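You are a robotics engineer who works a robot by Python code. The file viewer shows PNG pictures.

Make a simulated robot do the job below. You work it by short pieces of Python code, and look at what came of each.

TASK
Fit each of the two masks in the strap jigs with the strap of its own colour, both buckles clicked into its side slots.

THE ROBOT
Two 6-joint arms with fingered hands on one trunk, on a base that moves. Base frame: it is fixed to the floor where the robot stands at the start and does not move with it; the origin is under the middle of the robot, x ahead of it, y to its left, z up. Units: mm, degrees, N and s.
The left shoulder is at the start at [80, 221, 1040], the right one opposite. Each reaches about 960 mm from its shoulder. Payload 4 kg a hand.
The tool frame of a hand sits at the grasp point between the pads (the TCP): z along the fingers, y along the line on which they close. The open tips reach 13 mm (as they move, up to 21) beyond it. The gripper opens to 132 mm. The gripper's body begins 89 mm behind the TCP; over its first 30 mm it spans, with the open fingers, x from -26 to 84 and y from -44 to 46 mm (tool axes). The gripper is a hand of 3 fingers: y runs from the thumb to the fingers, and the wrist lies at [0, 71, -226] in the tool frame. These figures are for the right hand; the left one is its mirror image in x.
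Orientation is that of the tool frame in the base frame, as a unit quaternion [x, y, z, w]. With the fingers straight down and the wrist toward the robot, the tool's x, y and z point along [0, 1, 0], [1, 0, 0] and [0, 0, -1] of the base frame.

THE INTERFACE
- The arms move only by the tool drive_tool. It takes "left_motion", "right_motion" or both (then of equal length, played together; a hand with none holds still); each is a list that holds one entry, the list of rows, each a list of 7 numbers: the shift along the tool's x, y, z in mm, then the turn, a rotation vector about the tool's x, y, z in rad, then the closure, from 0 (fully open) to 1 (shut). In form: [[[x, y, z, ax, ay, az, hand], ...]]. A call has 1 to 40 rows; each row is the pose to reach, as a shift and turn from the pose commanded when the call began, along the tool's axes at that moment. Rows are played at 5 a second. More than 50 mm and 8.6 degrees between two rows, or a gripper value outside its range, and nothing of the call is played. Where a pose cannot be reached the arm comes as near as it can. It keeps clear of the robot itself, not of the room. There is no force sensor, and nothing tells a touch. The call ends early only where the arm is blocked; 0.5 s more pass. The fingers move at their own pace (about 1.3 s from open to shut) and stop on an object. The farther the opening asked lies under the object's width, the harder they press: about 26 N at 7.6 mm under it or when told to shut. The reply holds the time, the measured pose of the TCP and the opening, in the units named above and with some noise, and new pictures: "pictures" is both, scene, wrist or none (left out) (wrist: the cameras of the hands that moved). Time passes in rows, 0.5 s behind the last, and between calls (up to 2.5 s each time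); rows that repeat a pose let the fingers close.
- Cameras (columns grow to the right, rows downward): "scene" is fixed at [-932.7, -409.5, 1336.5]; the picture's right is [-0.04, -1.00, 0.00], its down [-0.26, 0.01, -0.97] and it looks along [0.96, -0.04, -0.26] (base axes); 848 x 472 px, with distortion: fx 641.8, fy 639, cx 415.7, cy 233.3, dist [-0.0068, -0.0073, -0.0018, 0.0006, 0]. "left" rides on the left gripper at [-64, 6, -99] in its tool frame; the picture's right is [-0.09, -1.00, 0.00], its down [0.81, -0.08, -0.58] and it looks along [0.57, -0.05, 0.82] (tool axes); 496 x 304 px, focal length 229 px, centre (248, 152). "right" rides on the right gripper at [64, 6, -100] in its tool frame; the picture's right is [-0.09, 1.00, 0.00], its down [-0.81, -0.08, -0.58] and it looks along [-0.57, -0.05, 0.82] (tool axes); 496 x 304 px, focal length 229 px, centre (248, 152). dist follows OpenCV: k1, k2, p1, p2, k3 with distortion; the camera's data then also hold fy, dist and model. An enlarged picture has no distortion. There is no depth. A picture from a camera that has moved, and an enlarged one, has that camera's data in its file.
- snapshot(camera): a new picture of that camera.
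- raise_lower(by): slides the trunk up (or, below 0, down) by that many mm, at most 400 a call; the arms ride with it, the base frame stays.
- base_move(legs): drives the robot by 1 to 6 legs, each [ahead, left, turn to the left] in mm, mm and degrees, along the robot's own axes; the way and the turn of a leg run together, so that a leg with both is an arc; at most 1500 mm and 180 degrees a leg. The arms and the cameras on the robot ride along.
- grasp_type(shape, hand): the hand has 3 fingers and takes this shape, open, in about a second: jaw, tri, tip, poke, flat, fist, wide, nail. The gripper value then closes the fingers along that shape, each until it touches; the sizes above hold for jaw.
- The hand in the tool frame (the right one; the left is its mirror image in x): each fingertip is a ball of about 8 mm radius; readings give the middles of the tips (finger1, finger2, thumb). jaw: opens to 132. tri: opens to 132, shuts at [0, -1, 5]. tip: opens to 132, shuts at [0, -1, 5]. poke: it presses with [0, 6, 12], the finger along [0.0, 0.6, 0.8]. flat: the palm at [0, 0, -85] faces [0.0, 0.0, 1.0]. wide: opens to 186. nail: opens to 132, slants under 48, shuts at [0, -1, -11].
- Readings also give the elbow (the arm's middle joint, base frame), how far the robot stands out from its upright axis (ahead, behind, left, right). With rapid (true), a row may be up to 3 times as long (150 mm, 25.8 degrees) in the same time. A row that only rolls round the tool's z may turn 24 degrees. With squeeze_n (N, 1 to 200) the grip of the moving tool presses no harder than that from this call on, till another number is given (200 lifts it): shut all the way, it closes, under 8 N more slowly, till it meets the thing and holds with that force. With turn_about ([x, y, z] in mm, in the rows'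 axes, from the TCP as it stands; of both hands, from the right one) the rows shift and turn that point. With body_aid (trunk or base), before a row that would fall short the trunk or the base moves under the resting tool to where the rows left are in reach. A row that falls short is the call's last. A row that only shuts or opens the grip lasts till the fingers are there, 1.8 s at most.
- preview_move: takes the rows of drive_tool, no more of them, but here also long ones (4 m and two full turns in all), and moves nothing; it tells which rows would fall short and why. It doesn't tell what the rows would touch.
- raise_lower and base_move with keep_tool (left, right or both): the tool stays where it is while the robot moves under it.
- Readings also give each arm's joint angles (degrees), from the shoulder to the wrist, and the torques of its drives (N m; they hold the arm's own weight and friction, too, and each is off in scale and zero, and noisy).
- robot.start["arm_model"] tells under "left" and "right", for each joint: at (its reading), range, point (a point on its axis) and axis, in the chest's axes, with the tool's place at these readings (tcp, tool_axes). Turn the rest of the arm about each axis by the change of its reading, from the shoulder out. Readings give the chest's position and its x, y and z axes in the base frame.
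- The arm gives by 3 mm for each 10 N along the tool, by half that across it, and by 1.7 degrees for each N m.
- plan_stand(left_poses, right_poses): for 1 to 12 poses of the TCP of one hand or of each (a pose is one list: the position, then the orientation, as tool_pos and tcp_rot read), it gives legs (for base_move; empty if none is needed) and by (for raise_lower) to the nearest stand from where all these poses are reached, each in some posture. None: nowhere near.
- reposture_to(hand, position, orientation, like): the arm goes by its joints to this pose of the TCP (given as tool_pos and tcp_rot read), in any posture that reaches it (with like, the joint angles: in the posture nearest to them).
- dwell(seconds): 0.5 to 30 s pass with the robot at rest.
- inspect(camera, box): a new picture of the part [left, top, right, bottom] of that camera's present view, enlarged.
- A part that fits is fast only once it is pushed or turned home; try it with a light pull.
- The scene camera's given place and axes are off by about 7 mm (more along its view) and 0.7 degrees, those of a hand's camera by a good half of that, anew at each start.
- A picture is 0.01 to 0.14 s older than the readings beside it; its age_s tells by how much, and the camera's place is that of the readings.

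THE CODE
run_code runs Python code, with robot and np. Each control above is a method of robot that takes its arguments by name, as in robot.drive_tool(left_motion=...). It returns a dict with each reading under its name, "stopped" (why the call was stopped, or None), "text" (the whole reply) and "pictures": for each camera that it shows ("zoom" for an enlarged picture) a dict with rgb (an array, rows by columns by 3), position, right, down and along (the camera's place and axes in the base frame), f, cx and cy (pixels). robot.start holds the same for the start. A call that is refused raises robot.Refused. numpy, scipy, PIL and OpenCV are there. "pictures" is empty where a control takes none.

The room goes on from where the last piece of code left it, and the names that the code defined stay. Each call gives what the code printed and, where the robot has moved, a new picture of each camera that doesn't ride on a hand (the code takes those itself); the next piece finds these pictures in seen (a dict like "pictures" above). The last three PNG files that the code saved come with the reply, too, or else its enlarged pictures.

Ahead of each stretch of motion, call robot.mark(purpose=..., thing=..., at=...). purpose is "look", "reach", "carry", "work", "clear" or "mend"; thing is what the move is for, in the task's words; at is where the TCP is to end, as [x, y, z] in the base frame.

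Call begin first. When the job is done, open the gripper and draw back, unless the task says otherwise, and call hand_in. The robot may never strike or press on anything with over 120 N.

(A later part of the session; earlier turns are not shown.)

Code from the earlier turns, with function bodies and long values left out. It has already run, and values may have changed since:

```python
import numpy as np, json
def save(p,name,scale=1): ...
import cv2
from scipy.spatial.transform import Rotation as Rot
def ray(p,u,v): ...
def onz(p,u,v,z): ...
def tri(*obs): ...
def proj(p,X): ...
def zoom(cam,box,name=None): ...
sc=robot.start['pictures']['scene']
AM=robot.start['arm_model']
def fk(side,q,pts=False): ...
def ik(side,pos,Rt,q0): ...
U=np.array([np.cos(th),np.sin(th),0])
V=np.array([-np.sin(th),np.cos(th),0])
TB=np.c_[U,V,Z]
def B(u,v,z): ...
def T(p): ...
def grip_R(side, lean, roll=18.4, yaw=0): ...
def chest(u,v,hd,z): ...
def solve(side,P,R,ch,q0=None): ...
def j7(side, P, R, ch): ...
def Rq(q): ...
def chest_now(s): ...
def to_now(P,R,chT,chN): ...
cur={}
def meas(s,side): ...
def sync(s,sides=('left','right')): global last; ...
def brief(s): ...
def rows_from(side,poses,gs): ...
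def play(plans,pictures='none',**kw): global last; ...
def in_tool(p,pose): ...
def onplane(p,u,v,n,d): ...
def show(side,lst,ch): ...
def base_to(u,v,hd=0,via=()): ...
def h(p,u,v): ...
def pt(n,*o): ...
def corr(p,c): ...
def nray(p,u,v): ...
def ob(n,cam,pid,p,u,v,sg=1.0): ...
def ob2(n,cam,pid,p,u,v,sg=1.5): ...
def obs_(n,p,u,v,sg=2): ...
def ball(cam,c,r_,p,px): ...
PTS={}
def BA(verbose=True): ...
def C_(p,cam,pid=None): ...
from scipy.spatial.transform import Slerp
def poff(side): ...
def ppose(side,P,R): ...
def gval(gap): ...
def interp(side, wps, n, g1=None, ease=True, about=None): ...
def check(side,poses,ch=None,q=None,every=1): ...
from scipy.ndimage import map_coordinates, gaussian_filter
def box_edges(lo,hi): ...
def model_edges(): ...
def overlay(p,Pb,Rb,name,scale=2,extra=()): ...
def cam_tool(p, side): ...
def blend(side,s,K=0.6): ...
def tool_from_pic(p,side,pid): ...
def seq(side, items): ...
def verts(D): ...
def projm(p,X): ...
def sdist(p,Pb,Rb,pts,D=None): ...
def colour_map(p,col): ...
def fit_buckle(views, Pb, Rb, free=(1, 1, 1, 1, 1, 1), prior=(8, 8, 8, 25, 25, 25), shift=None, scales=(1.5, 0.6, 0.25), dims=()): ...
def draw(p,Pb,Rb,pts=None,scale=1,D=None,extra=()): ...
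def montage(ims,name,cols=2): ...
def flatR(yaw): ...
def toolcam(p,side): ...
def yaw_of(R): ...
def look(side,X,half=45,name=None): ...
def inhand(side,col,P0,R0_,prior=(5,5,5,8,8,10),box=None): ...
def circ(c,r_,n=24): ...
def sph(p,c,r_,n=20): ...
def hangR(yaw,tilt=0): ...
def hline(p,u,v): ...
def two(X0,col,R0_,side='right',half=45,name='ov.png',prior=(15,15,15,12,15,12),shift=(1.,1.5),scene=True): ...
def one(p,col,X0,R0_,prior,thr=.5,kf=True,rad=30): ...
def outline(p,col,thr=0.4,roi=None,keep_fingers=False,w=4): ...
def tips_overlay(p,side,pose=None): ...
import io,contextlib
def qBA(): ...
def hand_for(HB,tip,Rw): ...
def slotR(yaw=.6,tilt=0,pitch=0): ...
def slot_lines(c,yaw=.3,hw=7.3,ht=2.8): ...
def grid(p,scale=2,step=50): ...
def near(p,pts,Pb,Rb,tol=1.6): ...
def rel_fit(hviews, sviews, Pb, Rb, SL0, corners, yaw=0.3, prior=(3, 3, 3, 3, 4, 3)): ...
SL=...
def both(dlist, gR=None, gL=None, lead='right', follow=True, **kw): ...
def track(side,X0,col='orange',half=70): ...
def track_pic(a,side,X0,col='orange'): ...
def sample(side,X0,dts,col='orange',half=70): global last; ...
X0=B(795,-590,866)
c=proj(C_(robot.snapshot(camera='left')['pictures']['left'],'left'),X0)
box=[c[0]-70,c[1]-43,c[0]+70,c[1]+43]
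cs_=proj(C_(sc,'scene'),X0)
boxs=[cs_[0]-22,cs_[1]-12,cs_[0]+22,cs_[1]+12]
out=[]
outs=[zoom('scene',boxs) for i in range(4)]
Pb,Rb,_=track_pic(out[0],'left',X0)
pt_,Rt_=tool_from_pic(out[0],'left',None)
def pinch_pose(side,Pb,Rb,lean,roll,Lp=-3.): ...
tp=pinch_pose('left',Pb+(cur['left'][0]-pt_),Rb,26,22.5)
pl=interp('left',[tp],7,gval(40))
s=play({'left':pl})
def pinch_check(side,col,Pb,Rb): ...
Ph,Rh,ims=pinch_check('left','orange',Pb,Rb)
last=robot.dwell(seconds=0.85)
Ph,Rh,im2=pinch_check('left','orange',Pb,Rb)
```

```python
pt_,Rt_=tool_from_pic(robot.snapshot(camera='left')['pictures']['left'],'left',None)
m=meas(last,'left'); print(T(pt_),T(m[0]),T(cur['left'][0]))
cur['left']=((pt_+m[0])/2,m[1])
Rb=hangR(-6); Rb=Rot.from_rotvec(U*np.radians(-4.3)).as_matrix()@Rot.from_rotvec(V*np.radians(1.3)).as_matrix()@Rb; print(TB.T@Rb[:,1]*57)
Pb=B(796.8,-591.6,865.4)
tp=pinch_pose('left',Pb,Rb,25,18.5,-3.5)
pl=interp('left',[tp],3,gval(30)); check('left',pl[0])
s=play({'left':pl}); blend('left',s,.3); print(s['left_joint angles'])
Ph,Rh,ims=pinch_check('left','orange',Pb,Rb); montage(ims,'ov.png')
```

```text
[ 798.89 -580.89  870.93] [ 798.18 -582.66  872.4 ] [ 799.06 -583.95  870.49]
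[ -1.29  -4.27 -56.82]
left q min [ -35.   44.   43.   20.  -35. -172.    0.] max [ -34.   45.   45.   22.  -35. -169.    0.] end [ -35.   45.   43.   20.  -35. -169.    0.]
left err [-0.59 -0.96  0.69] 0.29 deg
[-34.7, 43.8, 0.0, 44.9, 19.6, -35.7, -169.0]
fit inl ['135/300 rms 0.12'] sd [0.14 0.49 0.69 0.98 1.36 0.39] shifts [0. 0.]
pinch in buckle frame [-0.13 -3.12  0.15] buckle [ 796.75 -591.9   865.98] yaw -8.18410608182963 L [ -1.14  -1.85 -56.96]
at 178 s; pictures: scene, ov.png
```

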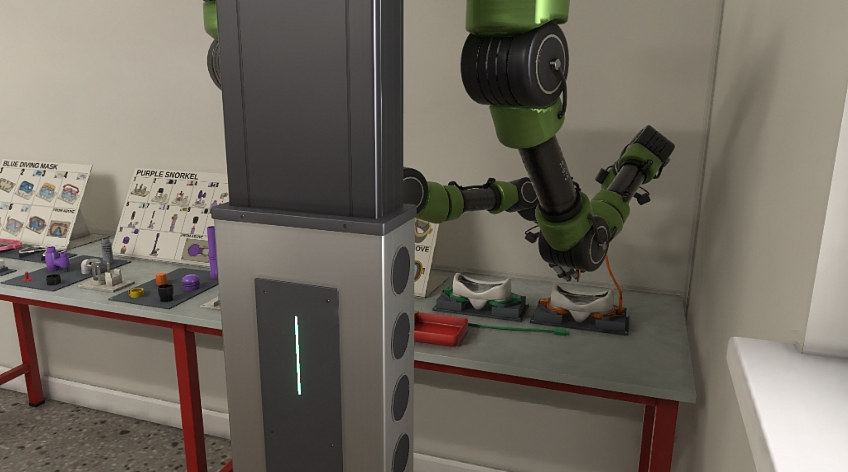

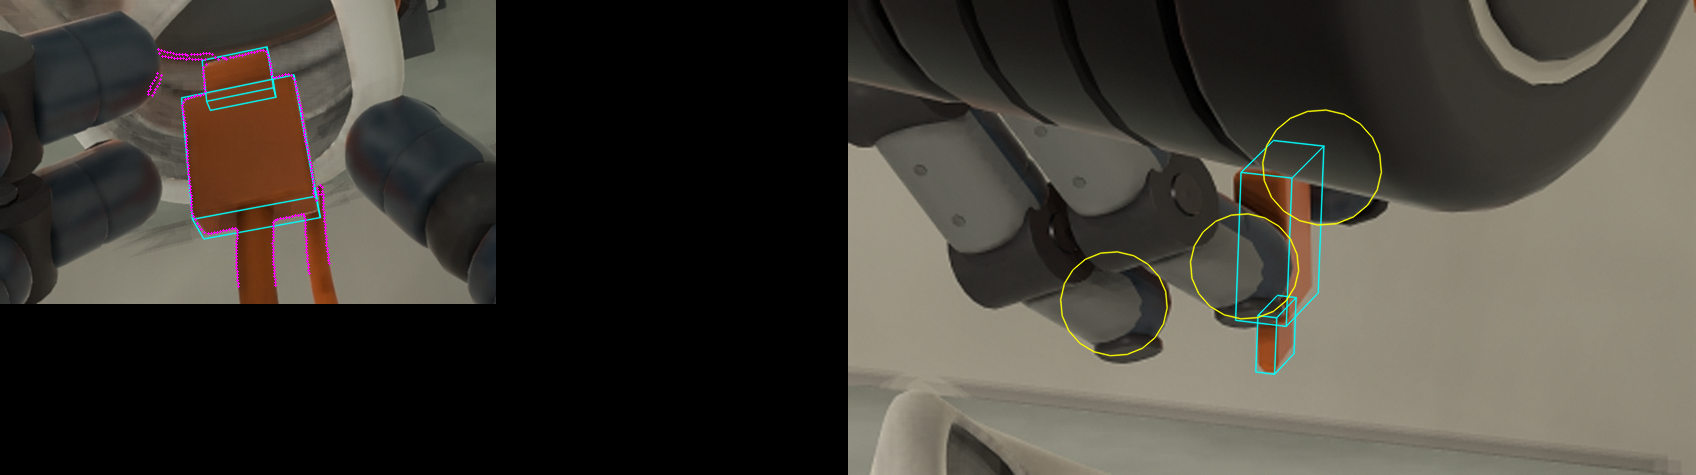

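```python
p0,R0_=cur['left']; t=p0+B(0,.7,0)
s=play({'left':([(t,R0_)]*3,[gval(23),1.,1.])},squeeze_n=10); print(s['left_finger_gap'],s['left_fingertips'])
X0=B(795,-591,866); a=look('left',X0,60); b=look('scene',X0,12); ar=look('right',X0,41)
paw,pb,par=C_(a,'left'),C_(b,'scene'),C_(ar,'right')
views=[(paw,outline(paw,'orange')),(pb,outline(pb,'orange',thr=.3,keep_fingers=True)),(par,outline(par,'orange',keep_fingers=True))]
R00=Rot.from_euler('z',7,degrees=True).as_matrix()@Rb
views=[(p,near(p,pts,X0,R00,3.5)) for p,pts in views]
Pb,Rb=fit_buckle(views,X0,R00,prior=(4,4,4,5,8,5),shift=[1.,1.,1.5],scales=(2,1,.5,.25))
print(T(Pb),yaw_of(Rb),TB.T@Rb[:,1]*57)
montage([draw(p,Pb+sh,Rb,pts) for (p,pts),sh in zip(views,fit_buckle.shifts)]+[a['rgb']],'ov.png')
```

```text
left err [-1.45 -0.92 -0.02] 0.21 deg
13.6 [[-11.6, 5.2, 4.8], [12.1, 16.7, 5.3], [-0.5, -17.3, 3.8]]
fit inl ['88/202 rms 0.15', '94/168 rms 0.09', '99/154 rms 0.12'] sd [0.78 0.61 0.5  0.2  0.29 0.21] shifts [ 0.44 -1.05 -0.23 -0.79  1.03  1.83]
[ 795.96 -590.58  865.26] -3.9224219640816718 [ -0.59  -5.43 -56.74]
at 180 s; pictures: scene, ov.png
```

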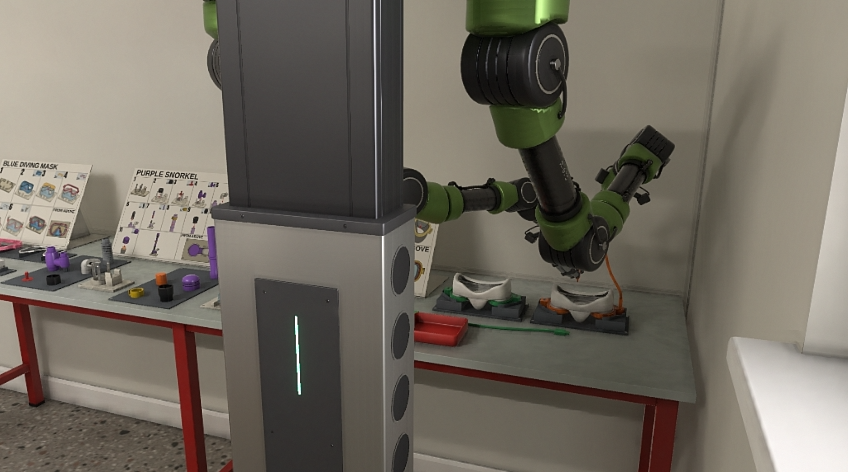

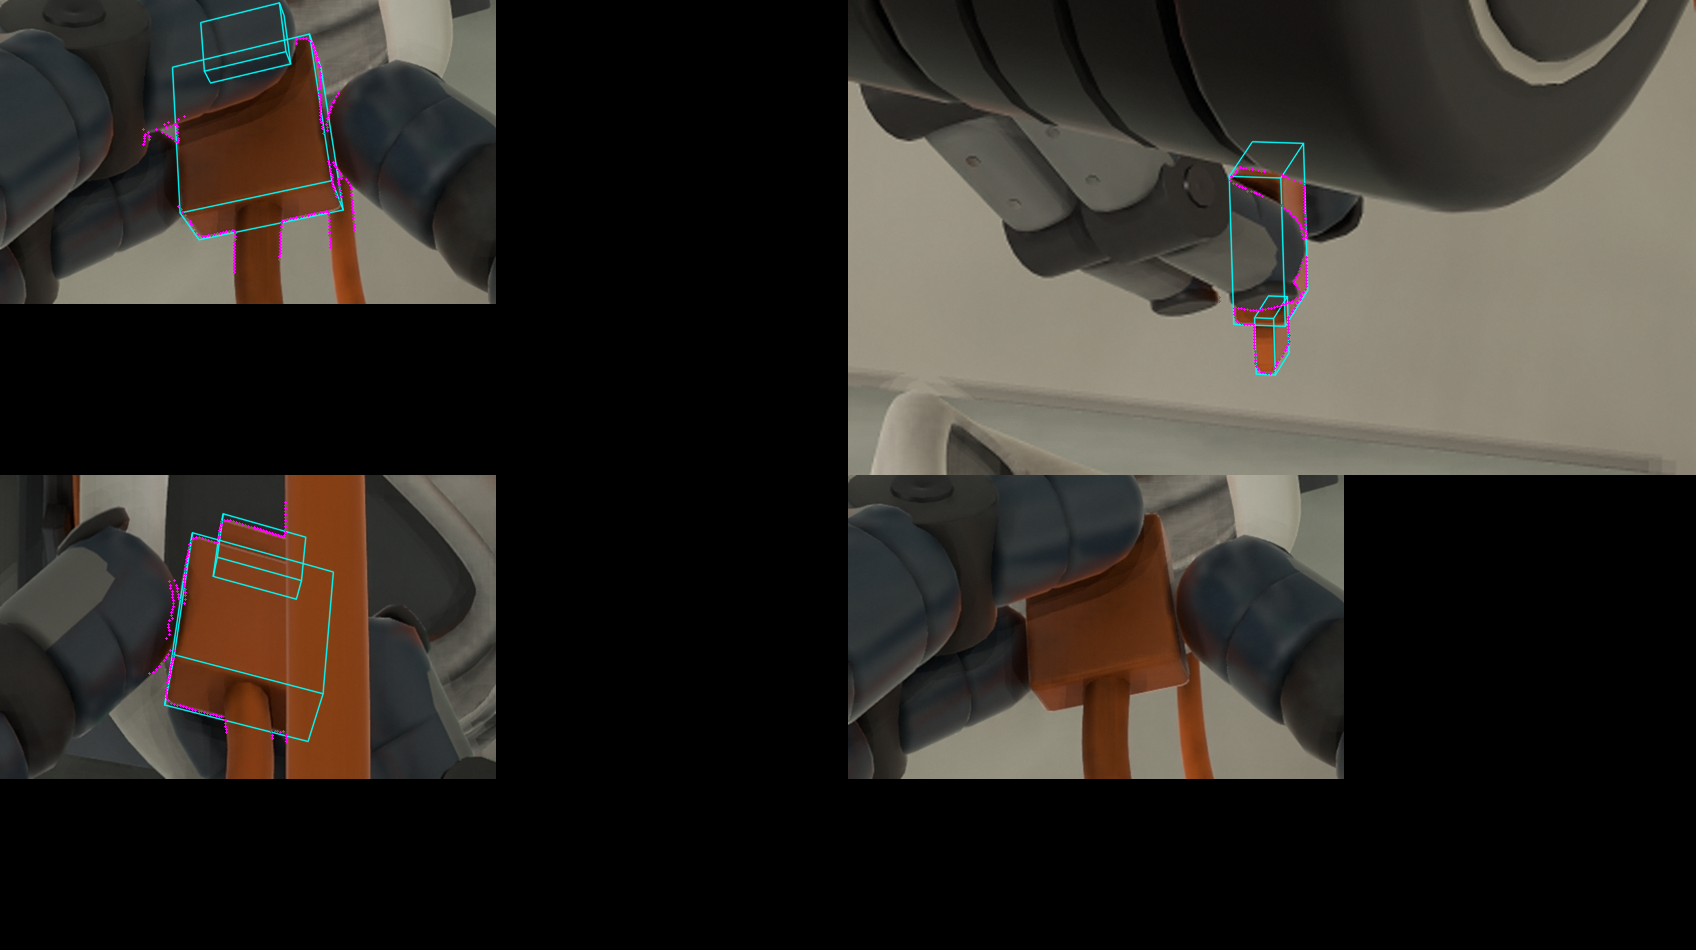

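```python
pt_,Rt_=tool_from_pic(a,'left',None)
HB=(Rt_.T@(Pb+fit_buckle.shifts[0]-pt_),Rt_.T@Rb); print('in tool',HB[0]); tipoff=HB[0]+HB[1]@np.array([0,20.9,0])
SL=PTS['oL']+(SL-PTS['oR']); print(T(SL))
c,Rc=chest_now(last)
for du,dv,dz in [(0,0,0),(0,0,-50),(0,0,-100),(40,0,0),(40,50,0),(40,50,-40),(0,50,-50)]:
    ch=(c+B(du,dv,dz),Rc); o=[]
    for z in [55,10,-10]:
        p_,R_=hand_for(HB,SL+[0,0,z],slotR(.3)); q,e=j7('left',p_,R_,ch); o.append((q[[3,5,6]].round().tolist(),round(e)))
    q,e=j7('right',B(789,-575,945),grip_R('right',-26,14,8),ch)
    print(du,dv,dz,o,'R',q[[3,5,6]].round())
p_,R_=hand_for(HB,SL-[0,0,9],slotR(.3)); print('cam',T(p_+R_@[-64,6,-100]),T(p_+R_@[-84,6,-100]))
```

```text
in tool [4.42 0.73 6.77]
[ 786.36 -516.05  793.2 ]
0 0 0 [([65.0, -48.0, 197.0], 0), ([57.0, -40.0, 195.0], 0), ([53.0, -37.0, 194.0], 0)] R [ 87. -87. 158.]
0 0 -50 [([72.0, -56.0, 199.0], 0), ([66.0, -49.0, 197.0], 0), ([63.0, -46.0, 196.0], 0)] R [ 91. -92. 163.]
0 0 -100 [([77.0, -63.0, 200.0], 0), ([72.0, -56.0, 199.0], 0), ([70.0, -53.0, 198.0], 0)] R [ 94. -96. 168.]
40 0 0 [([75.0, -52.0, 201.0], 0), ([68.0, -44.0, 199.0], 0), ([64.0, -41.0, 199.0], 0)] R [ 96. -90. 159.]
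40 50 0 [([66.0, -48.0, 206.0], 0), ([58.0, -40.0, 205.0], 0), ([54.0, -36.0, 204.0], 0)] R [ 91. -92. 155.]
40 50 -40 [([72.0, -54.0, 206.0], 0), ([66.0, -47.0, 205.0], 0), ([62.0, -44.0, 205.0], 0)] R [ 95. -96. 159.]
0 50 -50 [([63.0, -51.0, 203.0], 0), ([56.0, -44.0, 202.0], 0), ([52.0, -41.0, 201.0], 0)] R [ 87. -93. 159.]
cam [ 807.45 -412.42  875.27] [ 814.28 -395.32  867.47]
at 180 s; pictures: none, as the robot has not moved
```

```python
blend('left',last,.3); Rw=slotR(.3)
wps=[hand_for(HB,B(793,-560,853),slotR(-1,-2)),hand_for(HB,B(788,-520,851),Rw),hand_for(HB,SL+B(0,4,34),Rw),hand_for(HB,SL+B(0,1,12),Rw)]
N=16; plL=interp('left',wps,N,about=tipoff); check('left',plL[0])
tips_=np.array([T(p_+R_@tipoff) for p_,R_ in plL[0]])
pR0,RR0=cur['right']; slR=Slerp([0,1],Rot.from_matrix([RR0,grip_R('right',-26,14,6)])); posR=[]
for i,tp_ in enumerate(tips_):
    x=(i+1)/N; dv=np.interp(tp_[1],[-592,-520,-512],[-607.3,-583,-578]); dz=np.interp(tp_[1],[-592,-520],[983.4,966])
    if tp_[1]>-530 and tp_[2]<848: k=(848-tp_[2])/43; dv=dv+k*(-570-dv); dz=dz+k*(934-966)
    posR.append((B(789,dv,dz),slR(x).as_matrix()))
check('right',posR)
print([round(np.linalg.norm(p_+B(0,12,9)-B(*tp_)-[0,0,33])) for (p_,_),tp_ in zip(posR,tips_)])
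txt=robot.preview_move(left_motion=[rows_from('left',plL[0],[1.]*N)],right_motion=[rows_from('right',posR,[1.]*N)])['text']; print(txt)
assert 'every row' in txt
robot.mark(purpose='carry',thing='orange strap, buckle to the orange mask\'s left slot',at=plL[0][-1][0].tolist())
s=play({'left':(plL[0],[1.]*N),'right':(posR,[1.]*N)}); brief(s); blend('left',s,.4); blend('right',s,.5)
def hover_pics(side,SL):
    b=look('scene',SL+[0,0,15],20); a=look(side,SL+[0,0,18],75)
    pt_,Rt_=tool_from_pic(a,side,None); pc,Rc_=cur[side]
    a1=look(side,SL,41); a2=look(side,pt_+Rt_@(HB[0]+HB[1]@[0,-6,0]),41)
    montage([draw(C_(a,side),pt_+Rt_@HB[0],Rt_@HB[1],extra=slot_lines(SL)),draw(C_(b,'scene'),pc+Rc_@HB[0],Rc_@HB[1],extra=slot_lines(SL)),a['rgb'],b['rgb']],'ov.png')
    montage([grid(a1)],'ov1.png',1); montage([grid(a2)],'ov2.png',1)
    return a,a1,a2,b
a,a1,a2,b=hover_pics('left',SL)
```

```text
left q min [ -35.   33.   45.   10.  -48. -168.    0.] max [ -31.   44.   64.   19.  -36. -163.    0.] end [ -32.   34.   58.   12.  -41. -165.    0.]
right q min [ 18.  26.  87.  43. -90. 159.   0.] max [ 21.  30.  90.  44. -84. 164.   0.] end [ 18.  26.  87.  44. -84. 159.   0.]
[112, 110, 106, 104, 102, 101, 101, 102, 104, 107, 109, 111, 112, 113, 113, 113]
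every row is in reach
left fingertips at the last pose, as now bent (base frame): [[552.0, -751.0, 821.0], [528.0, -759.0, 829.0], [561.0, -772.0, 829.0]]
right fingertips at the last pose, as now bent (base frame): [[528.0, -826.0, 924.0], [525.0, -805.0, 935.0], [532.0, -817.0, 932.0]]
left err [-0.7   1.13 -0.14] 0.33 deg
right err [ 0.73 -1.42 -2.15] 0.28 deg
left uvz [ 788.02 -507.62  830.5 ] gap 10.9 q [-31.6, 33.1, 0.0, 59.1, 11.4, -41.5, -164.7] tips [[-12.1, -1.9, 2.7], [12.3, 15.9, 5.2], [0.3, -14.0, 3.7]]
right uvz [ 789.73 -571.47  932.  ] gap 0.1 q [17.8, 26.2, 0.0, 87.4, 43.9, -84.5, 158.8] tips [[11.7, 1.4, 4.9], [-11.7, 2.4, 3.9], [-0.4, -4.2, 2.0]]
t 184.0 stopped None base [31.5, -340.1, -21.5] chest [32.2, -342.4, 1349.1]
at 184 s; pictures: scene, ov.png, ov1.png, ov2.png
```

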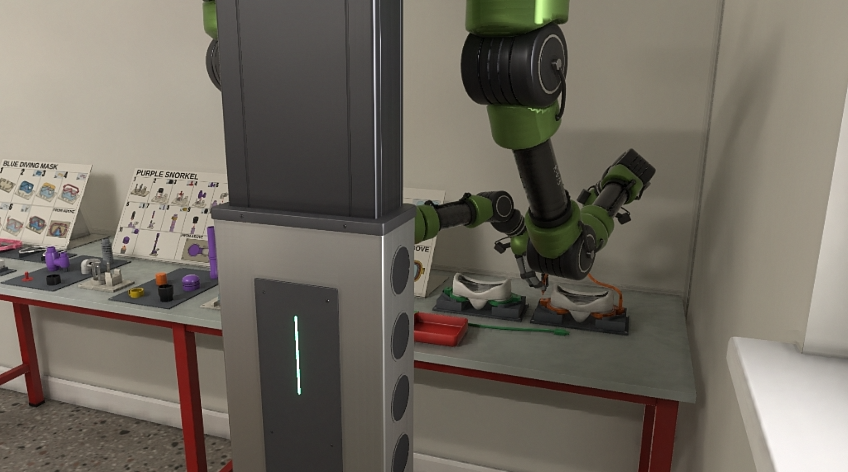

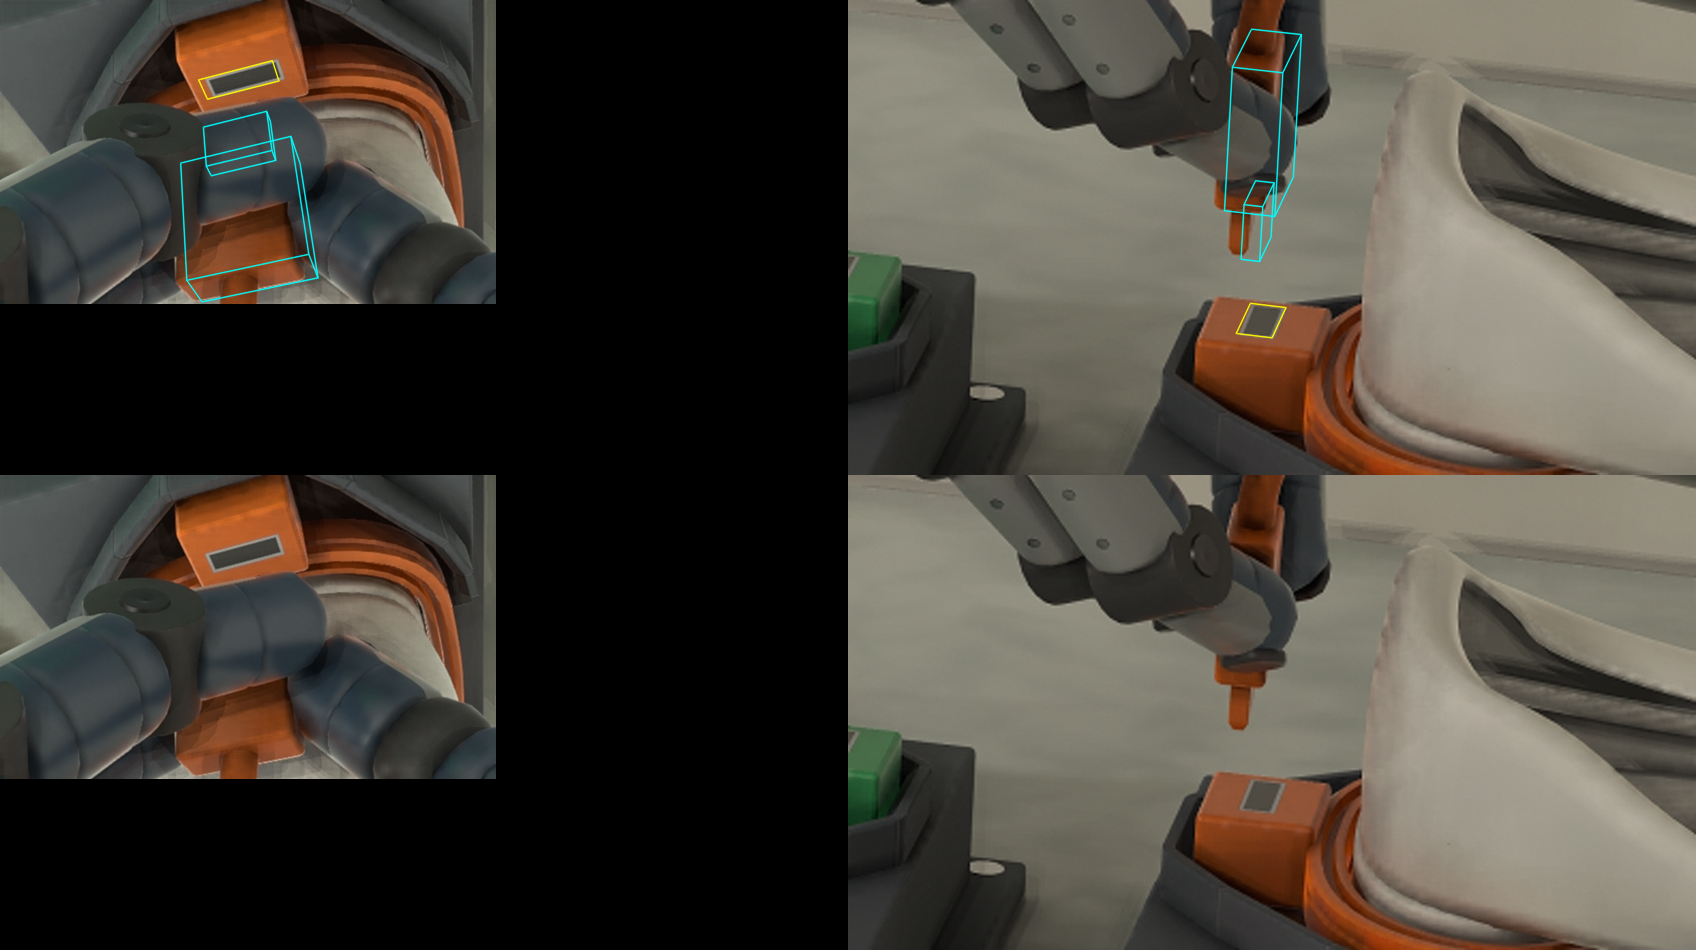

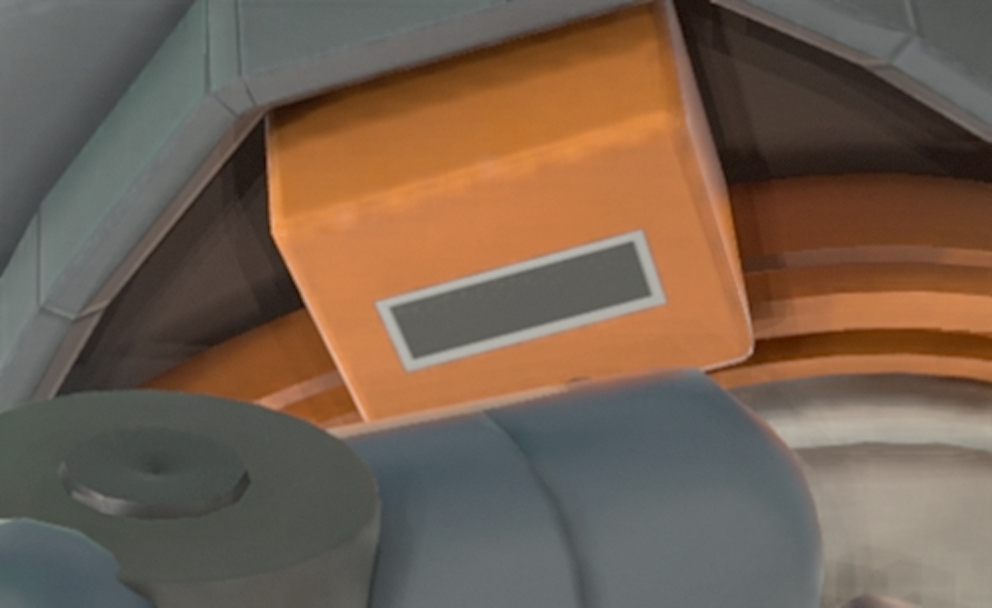

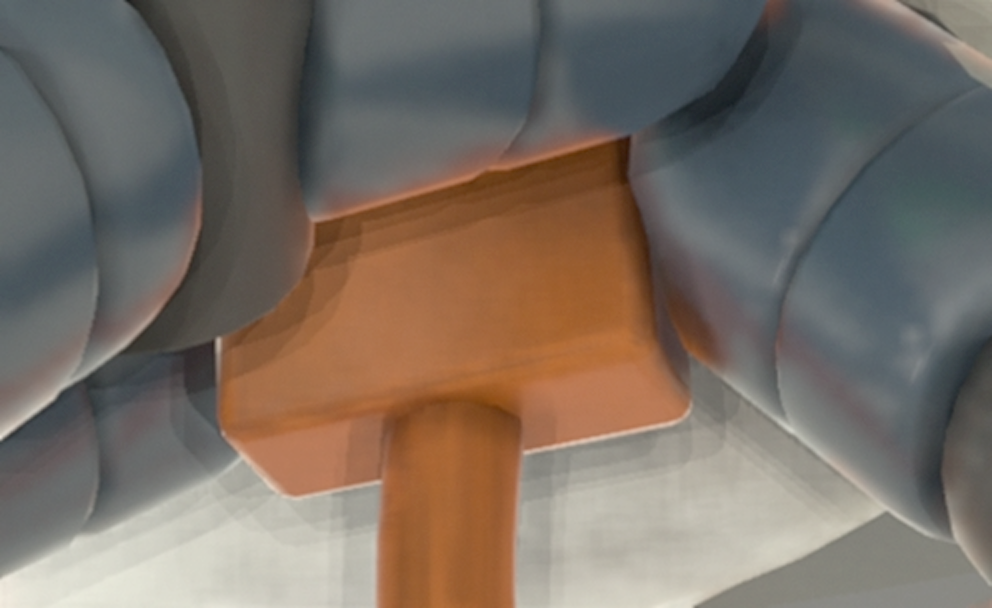

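```python
import inspect
pc,Rc_=cur['left']; Pb0,Rb0_=pc+Rc_@HB[0],Rc_@HB[1]
pa1,pa2,pb=C_(a1,'left'),C_(a2,'left'),C_(b,'scene')
hp=np.array([(216,345),(217,390),(221,428),(245,458),(280,490),(295,497),(340,490),(378,484),(528,454),(600,439),(672,423),(690,405),(688,365)])/2
sp=near(pb,outline(pb,'orange',thr=.3,keep_fingers=True),Pb0,Rb0_,tol=3)
print(len(sp))
res=rel_fit([(pa2,hp)],[(pb,sp)],Pb0,Rb0_,SL,[(pa1,1,(-7.3,2.85),np.array((375,302))/2),(pa1,1,(7.3,2.85),np.array((642,229))/2),(pa1,1,(7.3,-2.85),np.array((666,301))/2),(pa1,1,(-7.3,-2.85),np.array((407,371))/2)])
print(res)
```

```text
127
inl ['13/13', '90/127'] corner res [-0.04 -0.16  0.06 -0.    0.04  0.18 -0.05 -0.01] t [ 0.08 -0.83 -0.4 ] slot [ 787.37 -515.93  792.81]
tip - slot [-2.15  4.01 13.46] yaw 7.8 L [  3.79   2.88 -57.1 ]
(array([ 543.95, -762.67,  827.1 ]), array([[ 0.97,  0.08,  0.23],
       [-0.23,  0.02,  0.97],
       [ 0.07, -1.  ,  0.04]]), array([ 546.17, -766.7 ,  792.81]), array([-0.23, -0.8 , -0.4 ]))
at 184 s; pictures: none, as the robot has not moved
```

```python
P1,R1,SL1,t1=res
pa=C_(a,'left')
montage([draw(pa,P1+t1,R1,extra=slot_lines(SL1+t1)),draw(pb,P1,R1,sp,extra=slot_lines(SL1)),draw(pa2,P1+t1,R1,hp),draw(pa1,P1+t1,R1,extra=slot_lines(SL1+t1))],'ov.png')
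pt_,Rt_=tool_from_pic(a2,'left',None)
print(T(pt_-pc), T(pc))
HBn=(Rc_.T@(P1-pc),Rc_.T@R1); print(HBn[0],HB[0])
tgt=hand_for(HBn,SL1+[0,0,4],slotR(.3)); print(T(tgt[0])); check('left',[tgt])
for y in (2,3,4):
    check('left',[hand_for(HBn,SL1+[0,0,-9],slotR(y))])
```

```text
[-0.65  0.51  0.62] [ 788.44 -508.3   830.58]
[4.2  3.25 5.2 ] [4.42 0.73 6.77]
[ 792.78 -511.77  820.64]
left q min [ -31.   37.   51.   20.  -42. -172.   23.] max [ -31.   37.   51.   20.  -42. -172.   23.] end [ -31.   37.   51.   20.  -42. -172.   23.]
left q min [ -31.   37.   49.   20.  -39. -172.   19.] max [ -31.   37.   49.   20.  -39. -172.   19.] end [ -31.   37.   49.   20.  -39. -172.   19.]
left q min [ -30.   37.   48.   21.  -38. -172.   15.] max [ -30.   37.   48.   21.  -38. -172.   15.] end [ -30.   37.   48.   21.  -38. -172.   15.]
left q min [ -30.   37.   48.   21.  -38. -172.   11.] max [ -30.   37.   48.   21.  -38. -172.   11.] end [ -30.   37.   48.   21.  -38. -172.   11.]
at 184 s; pictures: ov.png
```

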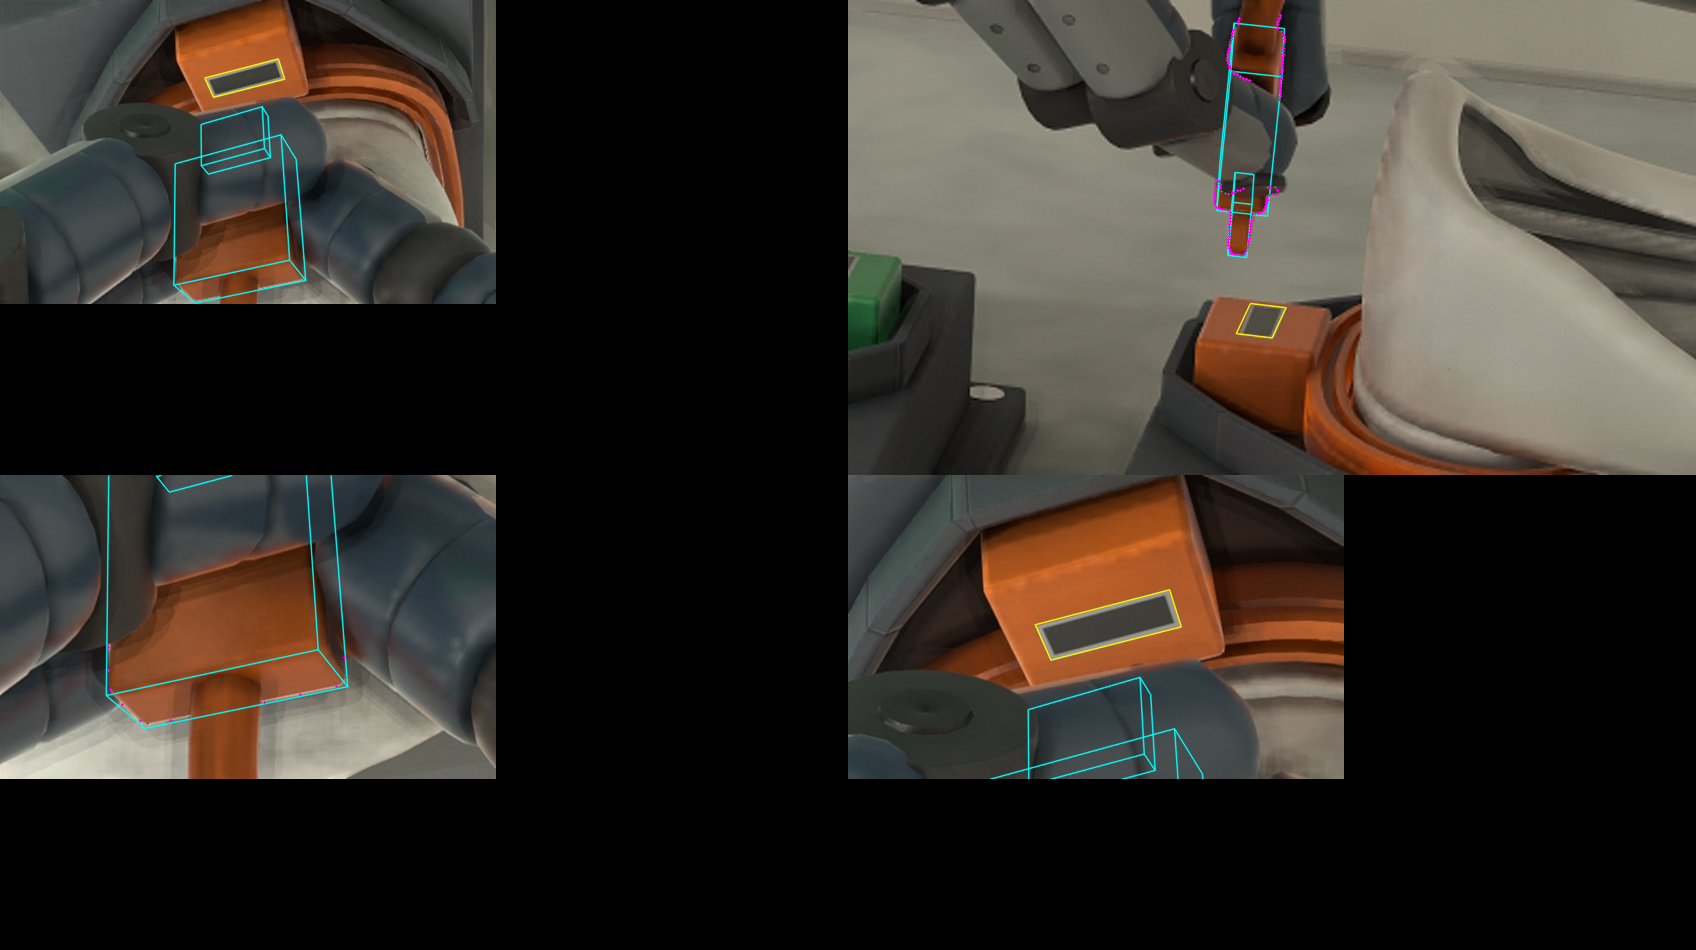

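```python
brief(last)
print(AM['left']['range'],AM['right']['range'])
```

```text
left uvz [ 788.02 -507.62  830.5 ] gap 10.9 q [-31.6, 33.1, 0.0, 59.1, 11.4, -41.5, -164.7] tips [[-12.1, -1.9, 2.7], [12.3, 15.9, 5.2], [0.3, -14.0, 3.7]]
right uvz [ 789.73 -571.47  932.  ] gap 0.1 q [17.8, 26.2, 0.0, 87.4, 43.9, -84.5, 158.8] tips [[11.7, 1.4, 4.9], [-11.7, 2.4, 3.9], [-0.4, -4.2, 2.0]]
t 184.0 stopped None base [31.5, -340.1, -21.5] chest [32.2, -342.4, 1349.1]
[[-107.0, 107.0], [-66.0, 124.0], [0.0, 0.0], [2.0, 147.0], [-164.0, 164.0], [-115.0, 115.0], [-172.0, 172.0]] [[-107.0, 107.0], [-66.0, 124.0], [0.0, 0.0], [2.0, 147.0], [-164.0, 164.0], [-115.0, 115.0], [-172.0, 172.0]]
at 184 s; pictures: none, as the robot has not moved
```

```python
def jj(side,P,R,ch,seed):
    m=AM[side]; old=m['range'][6]; m['range'][6]=[-270,270]
    c,Rc=ch; q,e=ik(side,Rc.T@(P-c),Rc.T@R,seed); m['range'][6]=old
    return q,e
ql=np.array(last['left_joint angles']); qr=np.array(last['right_joint angles'])
tl=hand_for(HBn,SL1+[0,0,-9],slotR(.3)); tr=(B(792,-570,915),cur['right'][1])
c0=T(np.array(last['chest position'])); print(c0)
for du,dv,dz in [(0,0,0),(0,0,-40),(0,0,-80),(0,40,0),(0,80,0),(0,120,0),(30,0,0),(30,60,0),(0,60,-40),(0,100,-40),(0,150,0)]:
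    ch=chest(152.9+du,-305.4+dv,0,1349+dz)
    q,e=jj('left',*tl,ch,ql); q2,e2=jj('right',*tr,ch,qr)
    print(du,dv,dz,'L',q.round(),round(e,1),'R',q2.round(),round(e2,1))
# which part of the turn matters
for nm,Rw in [('yaw',slotR(.3)),('tilt',slotR(.3,2.9)),('tilt-',slotR(.3,-2.9)),('pitch',slotR(.3,0,3.8)),('pitch-',slotR(.3,0,-3.8))]:
    print(nm,TB.T@Rw[:,1]*57.3,jj('left',*hand_for(HBn,SL1+[0,0,-9],Rw),chest_now(last),ql)[0].round())
```

```text
[ 154.38 -307.31 1349.1 ]
0 0 0 L [ -29.   41.    0.   41.   30.  -37. -184.] 0.0 R [ 18.  25.   0.  85.  44. -82. 157.] 0.0
0 0 -40 L [ -29.   39.    0.   51.   26.  -45. -178.] 0.0 R [ 18.  27.   0.  89.  44. -87. 161.] 0.0
0 0 -80 L [ -29.   38.    0.   59.   23.  -51. -174.] 0.0 R [ 18.  30.   0.  92.  44. -91. 165.] 0.0
0 40 0 L [ -33.   49.    0.   26.   33.  -30. -186.] 0.0 R [ 22.  27.   0.  81.  46. -84. 153.] 0.0
0 80 0 L [ -36.   56.    0.   12.   36.  -22. -189.] 13.2 R [ 26.  30.   0.  77.  47. -86. 149.] 0.0
0 120 0 L [ -39.   56.    0.   12.   31.  -19. -182.] 32.5 R [ 30.  33.   0.  72.  49. -87. 145.] 0.0
30 0 0 L [ -31.   34.    0.   53.   26.  -41. -178.] 0.0 R [ 19.  21.   0.  92.  44. -85. 158.] 0.0
30 60 0 L [ -36.   43.    0.   37.   25.  -33. -176.] 0.0 R [ 25.  24.   0.  86.  47. -88. 152.] 0.0
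0 60 -40 L [ -34.   48.    0.   34.   25.  -36. -177.] 0.0 R [ 24.  30.   0.  84.  46. -89. 155.] 0.0
0 100 -40 L [ -37.   59.    0.   12.   30.  -24. -182.] 6.7 R [ 28.  33.   0.  79.  48. -90. 152.] 0.0
0 150 0 L [ -41.   57.    0.   12.   26.  -17. -176.] 48.0 R [ 32.  36.   0.  67.  49. -87. 142.] 0.0
yaw [  0.    0.  -57.3] [ -29.   41.    0.   41.   31.  -38. -184.]
tilt [ -0.     2.9  -57.23] [ -30.   42.    0.   40.   26.  -38. -181.]
tilt- [  0.    -2.9  -57.23] [ -28.   39.    0.   42.   36.  -37. -188.]
pitch [ -3.8   -0.   -57.17] [ -28.   45.    0.   34.   33.  -38. -186.]
pitch- [  3.8    0.   -57.17] [ -30.   37.    0.   47.   28.  -36. -184.]
at 184 s; pictures: none, as the robot has not moved
```

```python
print(last['text'][:1800])
tl=hand_for(HBn,SL1+[0,0,-9],slotR(1.0,1.0))
for du,dv,dz in [(0,0,-100),(0,0,-120),(25,0,-80),(25,40,-60),(25,60,-60),(25,60,-80),(25,80,-60),(25,80,-80),(25,100,-80),(30,60,-50)]:
    ch=chest(152.9+du,-305.4+dv,0,1349+dz)
    q,e=jj('left',*tl,ch,ql); q2,e2=jj('right',*tr,ch,qr)
    print(du,dv,dz,'L',q.round(),round(e,1),'R',q2.round(),round(e2,1))
im=robot.snapshot(camera='scene')['pictures']['scene']; save(im,'s.png',1.5)
```

```text
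time_s: 184.0
left_tool_pos: [549.8, -759.2, 830.5]
left_tcp_rot: [-0.402, 0.891, -0.139, -0.158]
left_finger_gap: 10.9
left_shape: tip
left_fingertips: [[-12.1, -1.9, 2.7], [12.3, 15.9, 5.2], [0.3, -14.0, 3.7]]
left_joint angles: [-31.6, 33.1, 0.0, 59.1, 11.4, -41.5, -164.7]
left_joint torques: [-1.43, 24.29, -1.14, 9.07, 0.11, 0.88, 0.0]
left_elbow: [323.6, -352.5, 1054.2]
right_tool_pos: [528.2, -819.3, 932.0]
right_tcp_rot: [-0.681, 0.696, 0.116, 0.194]
right_finger_gap: 0.1
right_shape: jaw
right_fingertips: [[11.7, 1.4, 4.9], [-11.7, 2.4, 3.9], [-0.4, -4.2, 2.0]]
right_joint angles: [17.8, 26.2, 0.0, 87.4, 43.9, -84.5, 158.8]
right_joint torques: [2.16, 16.18, 0.75, 6.27, 0.37, 0.54, 0.05]
right_elbow: [173.1, -701.8, 1029.6]
left joints allow a turn about the tool's z of: [0.0, -90.0]
right joints allow a turn about the tool's z of: [10.0, -70.0]
trunk travel left (down, up): [-600.0, 240.0]
robot x, y, heading: [31.5, -340.1, -21.5]
stands out: [700.0, 290.0, 318.0, 448.0]
chest position: [32.2, -342.4, 1349.1]
chest axes: [[0.9295, -0.3689, -0.0031], [0.3689, 0.9295, 0.0013], [0.0024, -0.0023, 1.0]]
0 0 -100 L [ -30.   38.    0.   62.   21.  -54. -171.] 0.0 R [ 18.  31.   0.  93.  44. -93. 166.] 0.0
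0 0 -120 L [ -30.   39.    0.   65.   20.  -57. -170.] 0.0 R [ 18.  32.   0.  95.  44. -95. 168.] 0.0
25 0 -80 L [ -31.   34.    0.   66.   19.  -54. -170.] 0.0 R [ 19.  26.   0.  98.  44. -93. 166.] 0.0
25 40 -60 L [ -34.   38.    0.   56.   18.  -47. -169.] 0.0 R [ 23.  27.   0.  93.  46. -92. 160.] 0.0
25 60 -60 L [ -36.   41.    0.   51.   17.  -44. -168.] 0.0 R [ 25.  28.   0.  91.  47. -93. 158.] 0.0
25 60 -80 L [ -36.   41.    0.   55.   16.  -48. -166.] 0.0 R [ 25.  29.   0.  92.  47. -95. 160.] 0.0
25 80 -60 L [ -37.   44.    0.   45.   17.  -42. -167.] 0.0 R [ 27.  29.   0.  89.  48. -94. 157.] 0.0
25 80 -80 L [ -37.   44.    0.   49.   16.  -45. -165.] 0.0 R [ 27.  31.   0.  90.  48. -96. 159.] 0.0
25 100 -80 L [ -39.   47.    0.   43.   15.  -42. -164.] 0.0 R [ 29.  32.   0.  88.  49. -96. 157.] 0.0
30 60 -50 L [ -36.   40.    0.   50.   17.  -43. -168.] 0.0 R [ 25.  27.   0.  91.  47. -93. 157.] 0.0
at 184 s; pictures: s.png
```

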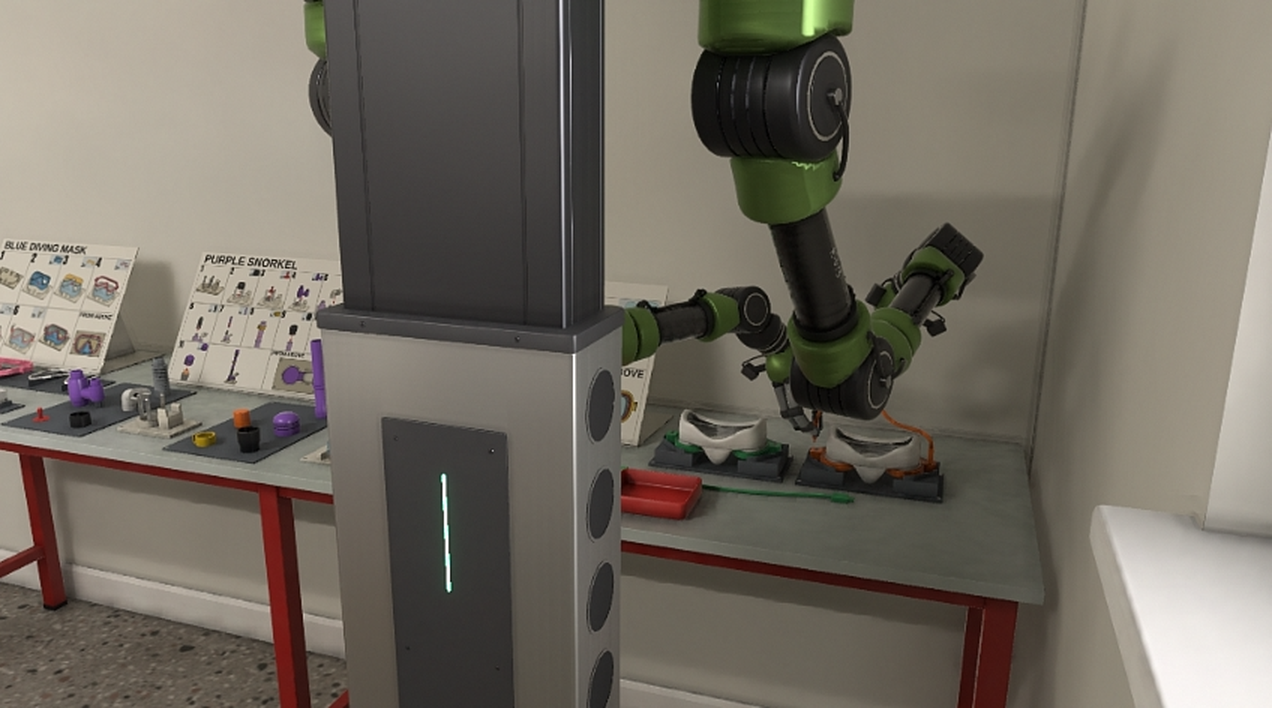

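```python
scn=C_(im,'scene')
def elb(side,q,ch):
    p,R,P=fk(side,q,True); c,Rc=ch; return [c+Rc@P[i] for i in (1,3,5)]
print('slot px',proj(scn,SL1),'now elbow',[proj(scn,x).round() for x in elb('right',qr,chest_now(last))])
for du,dv,hd,dz in [(0,0,0,0),(50,0,0,0),(50,60,0,0),(50,100,0,0),(70,100,0,0),(70,140,0,0),(90,140,0,0),(30,100,-10,0),(40,140,-10,0),(0,100,-15,0),(0,140,-20,0),(20,160,-20,0),(20,160,-20,20),(20,100,-20,0),(0,60,-20,0)]:
    ch=chest(152.9+du,-305.4+dv,hd,1349+dz)
    q,e=jj('left',*tl,ch,ql); q2,e2=jj('right',*tr,ch,qr)
    print(du,dv,hd,dz,'L',q.round(),round(e,1),'R',q2.round(),round(e2,1),[proj(scn,x).round() for x in elb('right',q2,ch)[:2]])
```

```text
slot px [544.32 299.43] now elbow [array([513.,  62.]), array([561., 247.]), array([632., 170.])]
0 0 0 0 L [ -30.   41.    0.   41.   28.  -38. -182.] 0.0 R [ 18.  25.   0.  85.  44. -82. 157.] 0.0 [array([512.,  62.]), array([559., 248.])]
50 0 0 0 L [ -32.   30.    0.   59.   22.  -43. -173.] 0.0 R [ 20.  18.   0.  96.  45. -86. 158.] 0.0 [array([519.,  62.]), array([554., 258.])]
50 60 0 0 L [ -37.   38.    0.   46.   19.  -36. -169.] 0.0 R [ 26.  22.   0.  90.  47. -89. 153.] 0.0 [array([480.,  62.]), array([537., 249.])]
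50 100 0 0 L [ -40.   46.    0.   30.   19.  -29. -168.] 0.0 R [ 30.  25.   0.  86.  49. -91. 149.] 0.0 [array([455.,  62.]), array([526., 242.])]
70 100 0 0 L [ -41.   41.    0.   41.   15.  -33. -164.] 0.0 R [ 32.  22.   0.  90.  49. -93. 149.] 0.0 [array([459.,  62.]), array([524., 245.])]
70 140 0 0 L [ -44.   56.    0.   12.   18.  -19. -167.] 1.3 R [ 35.  25.   0.  85.  50. -94. 146.] 0.0 [array([435.,  62.]), array([515., 238.])]
90 140 0 0 L [ -45.   46.    0.   32.   10.  -28. -158.] 0.0 R [ 37.  23.   0.  89.  51. -96. 146.] 0.0 [array([439.,  63.]), array([513., 241.])]
30 100 -10 0 L [ -30.   38.    0.   45.   16.  -36. -165.] 0.0 R [ 16.  32.   0.  74.  48. -85. 148.] 0.0 [array([451.,  62.]), array([535., 230.])]
40 140 -10 0 L [ -33.   44.    0.   34.   13.  -30. -161.] 0.0 R [ 20.  34.   0.  71.  49. -87. 144.] 0.0 [array([427.,  62.]), array([525., 224.])]
0 100 -15 0 L [ -23.   39.    0.   44.   18.  -35. -168.] 0.0 R [  9.  40.   0.  59.  48. -79. 145.] 0.0 [array([442.,  61.]), array([541., 212.])]
0 140 -20 0 L [ -21.   41.    0.   41.   14.  -33. -163.] 0.0 R [  7.  49.   0.  44.  49. -76. 138.] 0.0 [array([411.,  61.]), array([536., 188.])]
20 160 -20 0 L [ -24.   40.    0.   42.   11.  -33. -159.] 0.0 R [  9.  47.   0.  48.  49. -79. 138.] 0.0 [array([403.,  61.]), array([529., 194.])]
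20 160 -20 20 L [ -24.   42.    0.   35.   12.  -28. -161.] 0.0 R [  9.  47.   0.  44.  50. -77. 135.] 0.0 [array([403.,  47.]), array([530., 182.])]
20 100 -20 0 L [ -20.   31.    0.   59.   14.  -41. -163.] 0.0 R [  4.  40.   0.  59.  48. -79. 145.] 0.0 [array([443.,  61.]), array([541., 213.])]
0 60 -20 0 L [ -15.   29.    0.   62.   18.  -43. -169.] 0.0 R [ -0.  41.   0.  58.  46. -76. 147.] 0.0 [array([467.,  61.]), array([554., 213.])]
at 184 s; pictures: none, as the robot has not moved
```

```python
robot.mark(purpose='carry',thing='orange strap, left buckle',at=[float(x) for x in cur['left'][0]])
old={k:v for k,v in cur.items()}
legs=base_to(188,-205,-10)
s=robot.base_move(legs=legs,keep_tool='both')
print(s['stopped']); brief(s)
for sd in ('left','right'):
    p,R=meas(s,sd); print(sd,T(p-old[sd][0]),np.degrees(Rot.from_matrix(R@old[sd][1].T).as_rotvec()))
sync(s)
HB=HBn; SL=SL1
a,a1,a2,b=hover_pics('left',SL)
```

```text
[[26.075480065058898, 103.27511491413455, -9.8]]
None
left uvz [ 788.27 -507.42  830.1 ] gap 9.3 q [-32.8, 32.0, 0.0, 61.2, -2.0, -41.8, -147.7] tips [[-11.6, -2.2, 2.7], [12.3, 15.9, 5.2], [0.2, -14.8, 3.2]]
right uvz [ 788.65 -569.52  932.5 ] gap 0.1 q [16.5, 31.9, 0.0, 78.1, 47.6, -87.6, 150.4] tips [[11.7, 1.4, 4.9], [-11.7, 2.4, 3.9], [-0.4, -4.2, 2.0]]
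t 186.9 stopped None base [96.2, -258.7, -31.6] chest [102.8, -260.5, 1348.0]
left [-0.18  0.88 -0.48] [ 0.36 -0.04  0.03]
right [-0.71  1.23 -0.57] [-0.17 -0.16  0.06]
at 187 s; pictures: scene, ov.png, ov1.png, ov2.png
```

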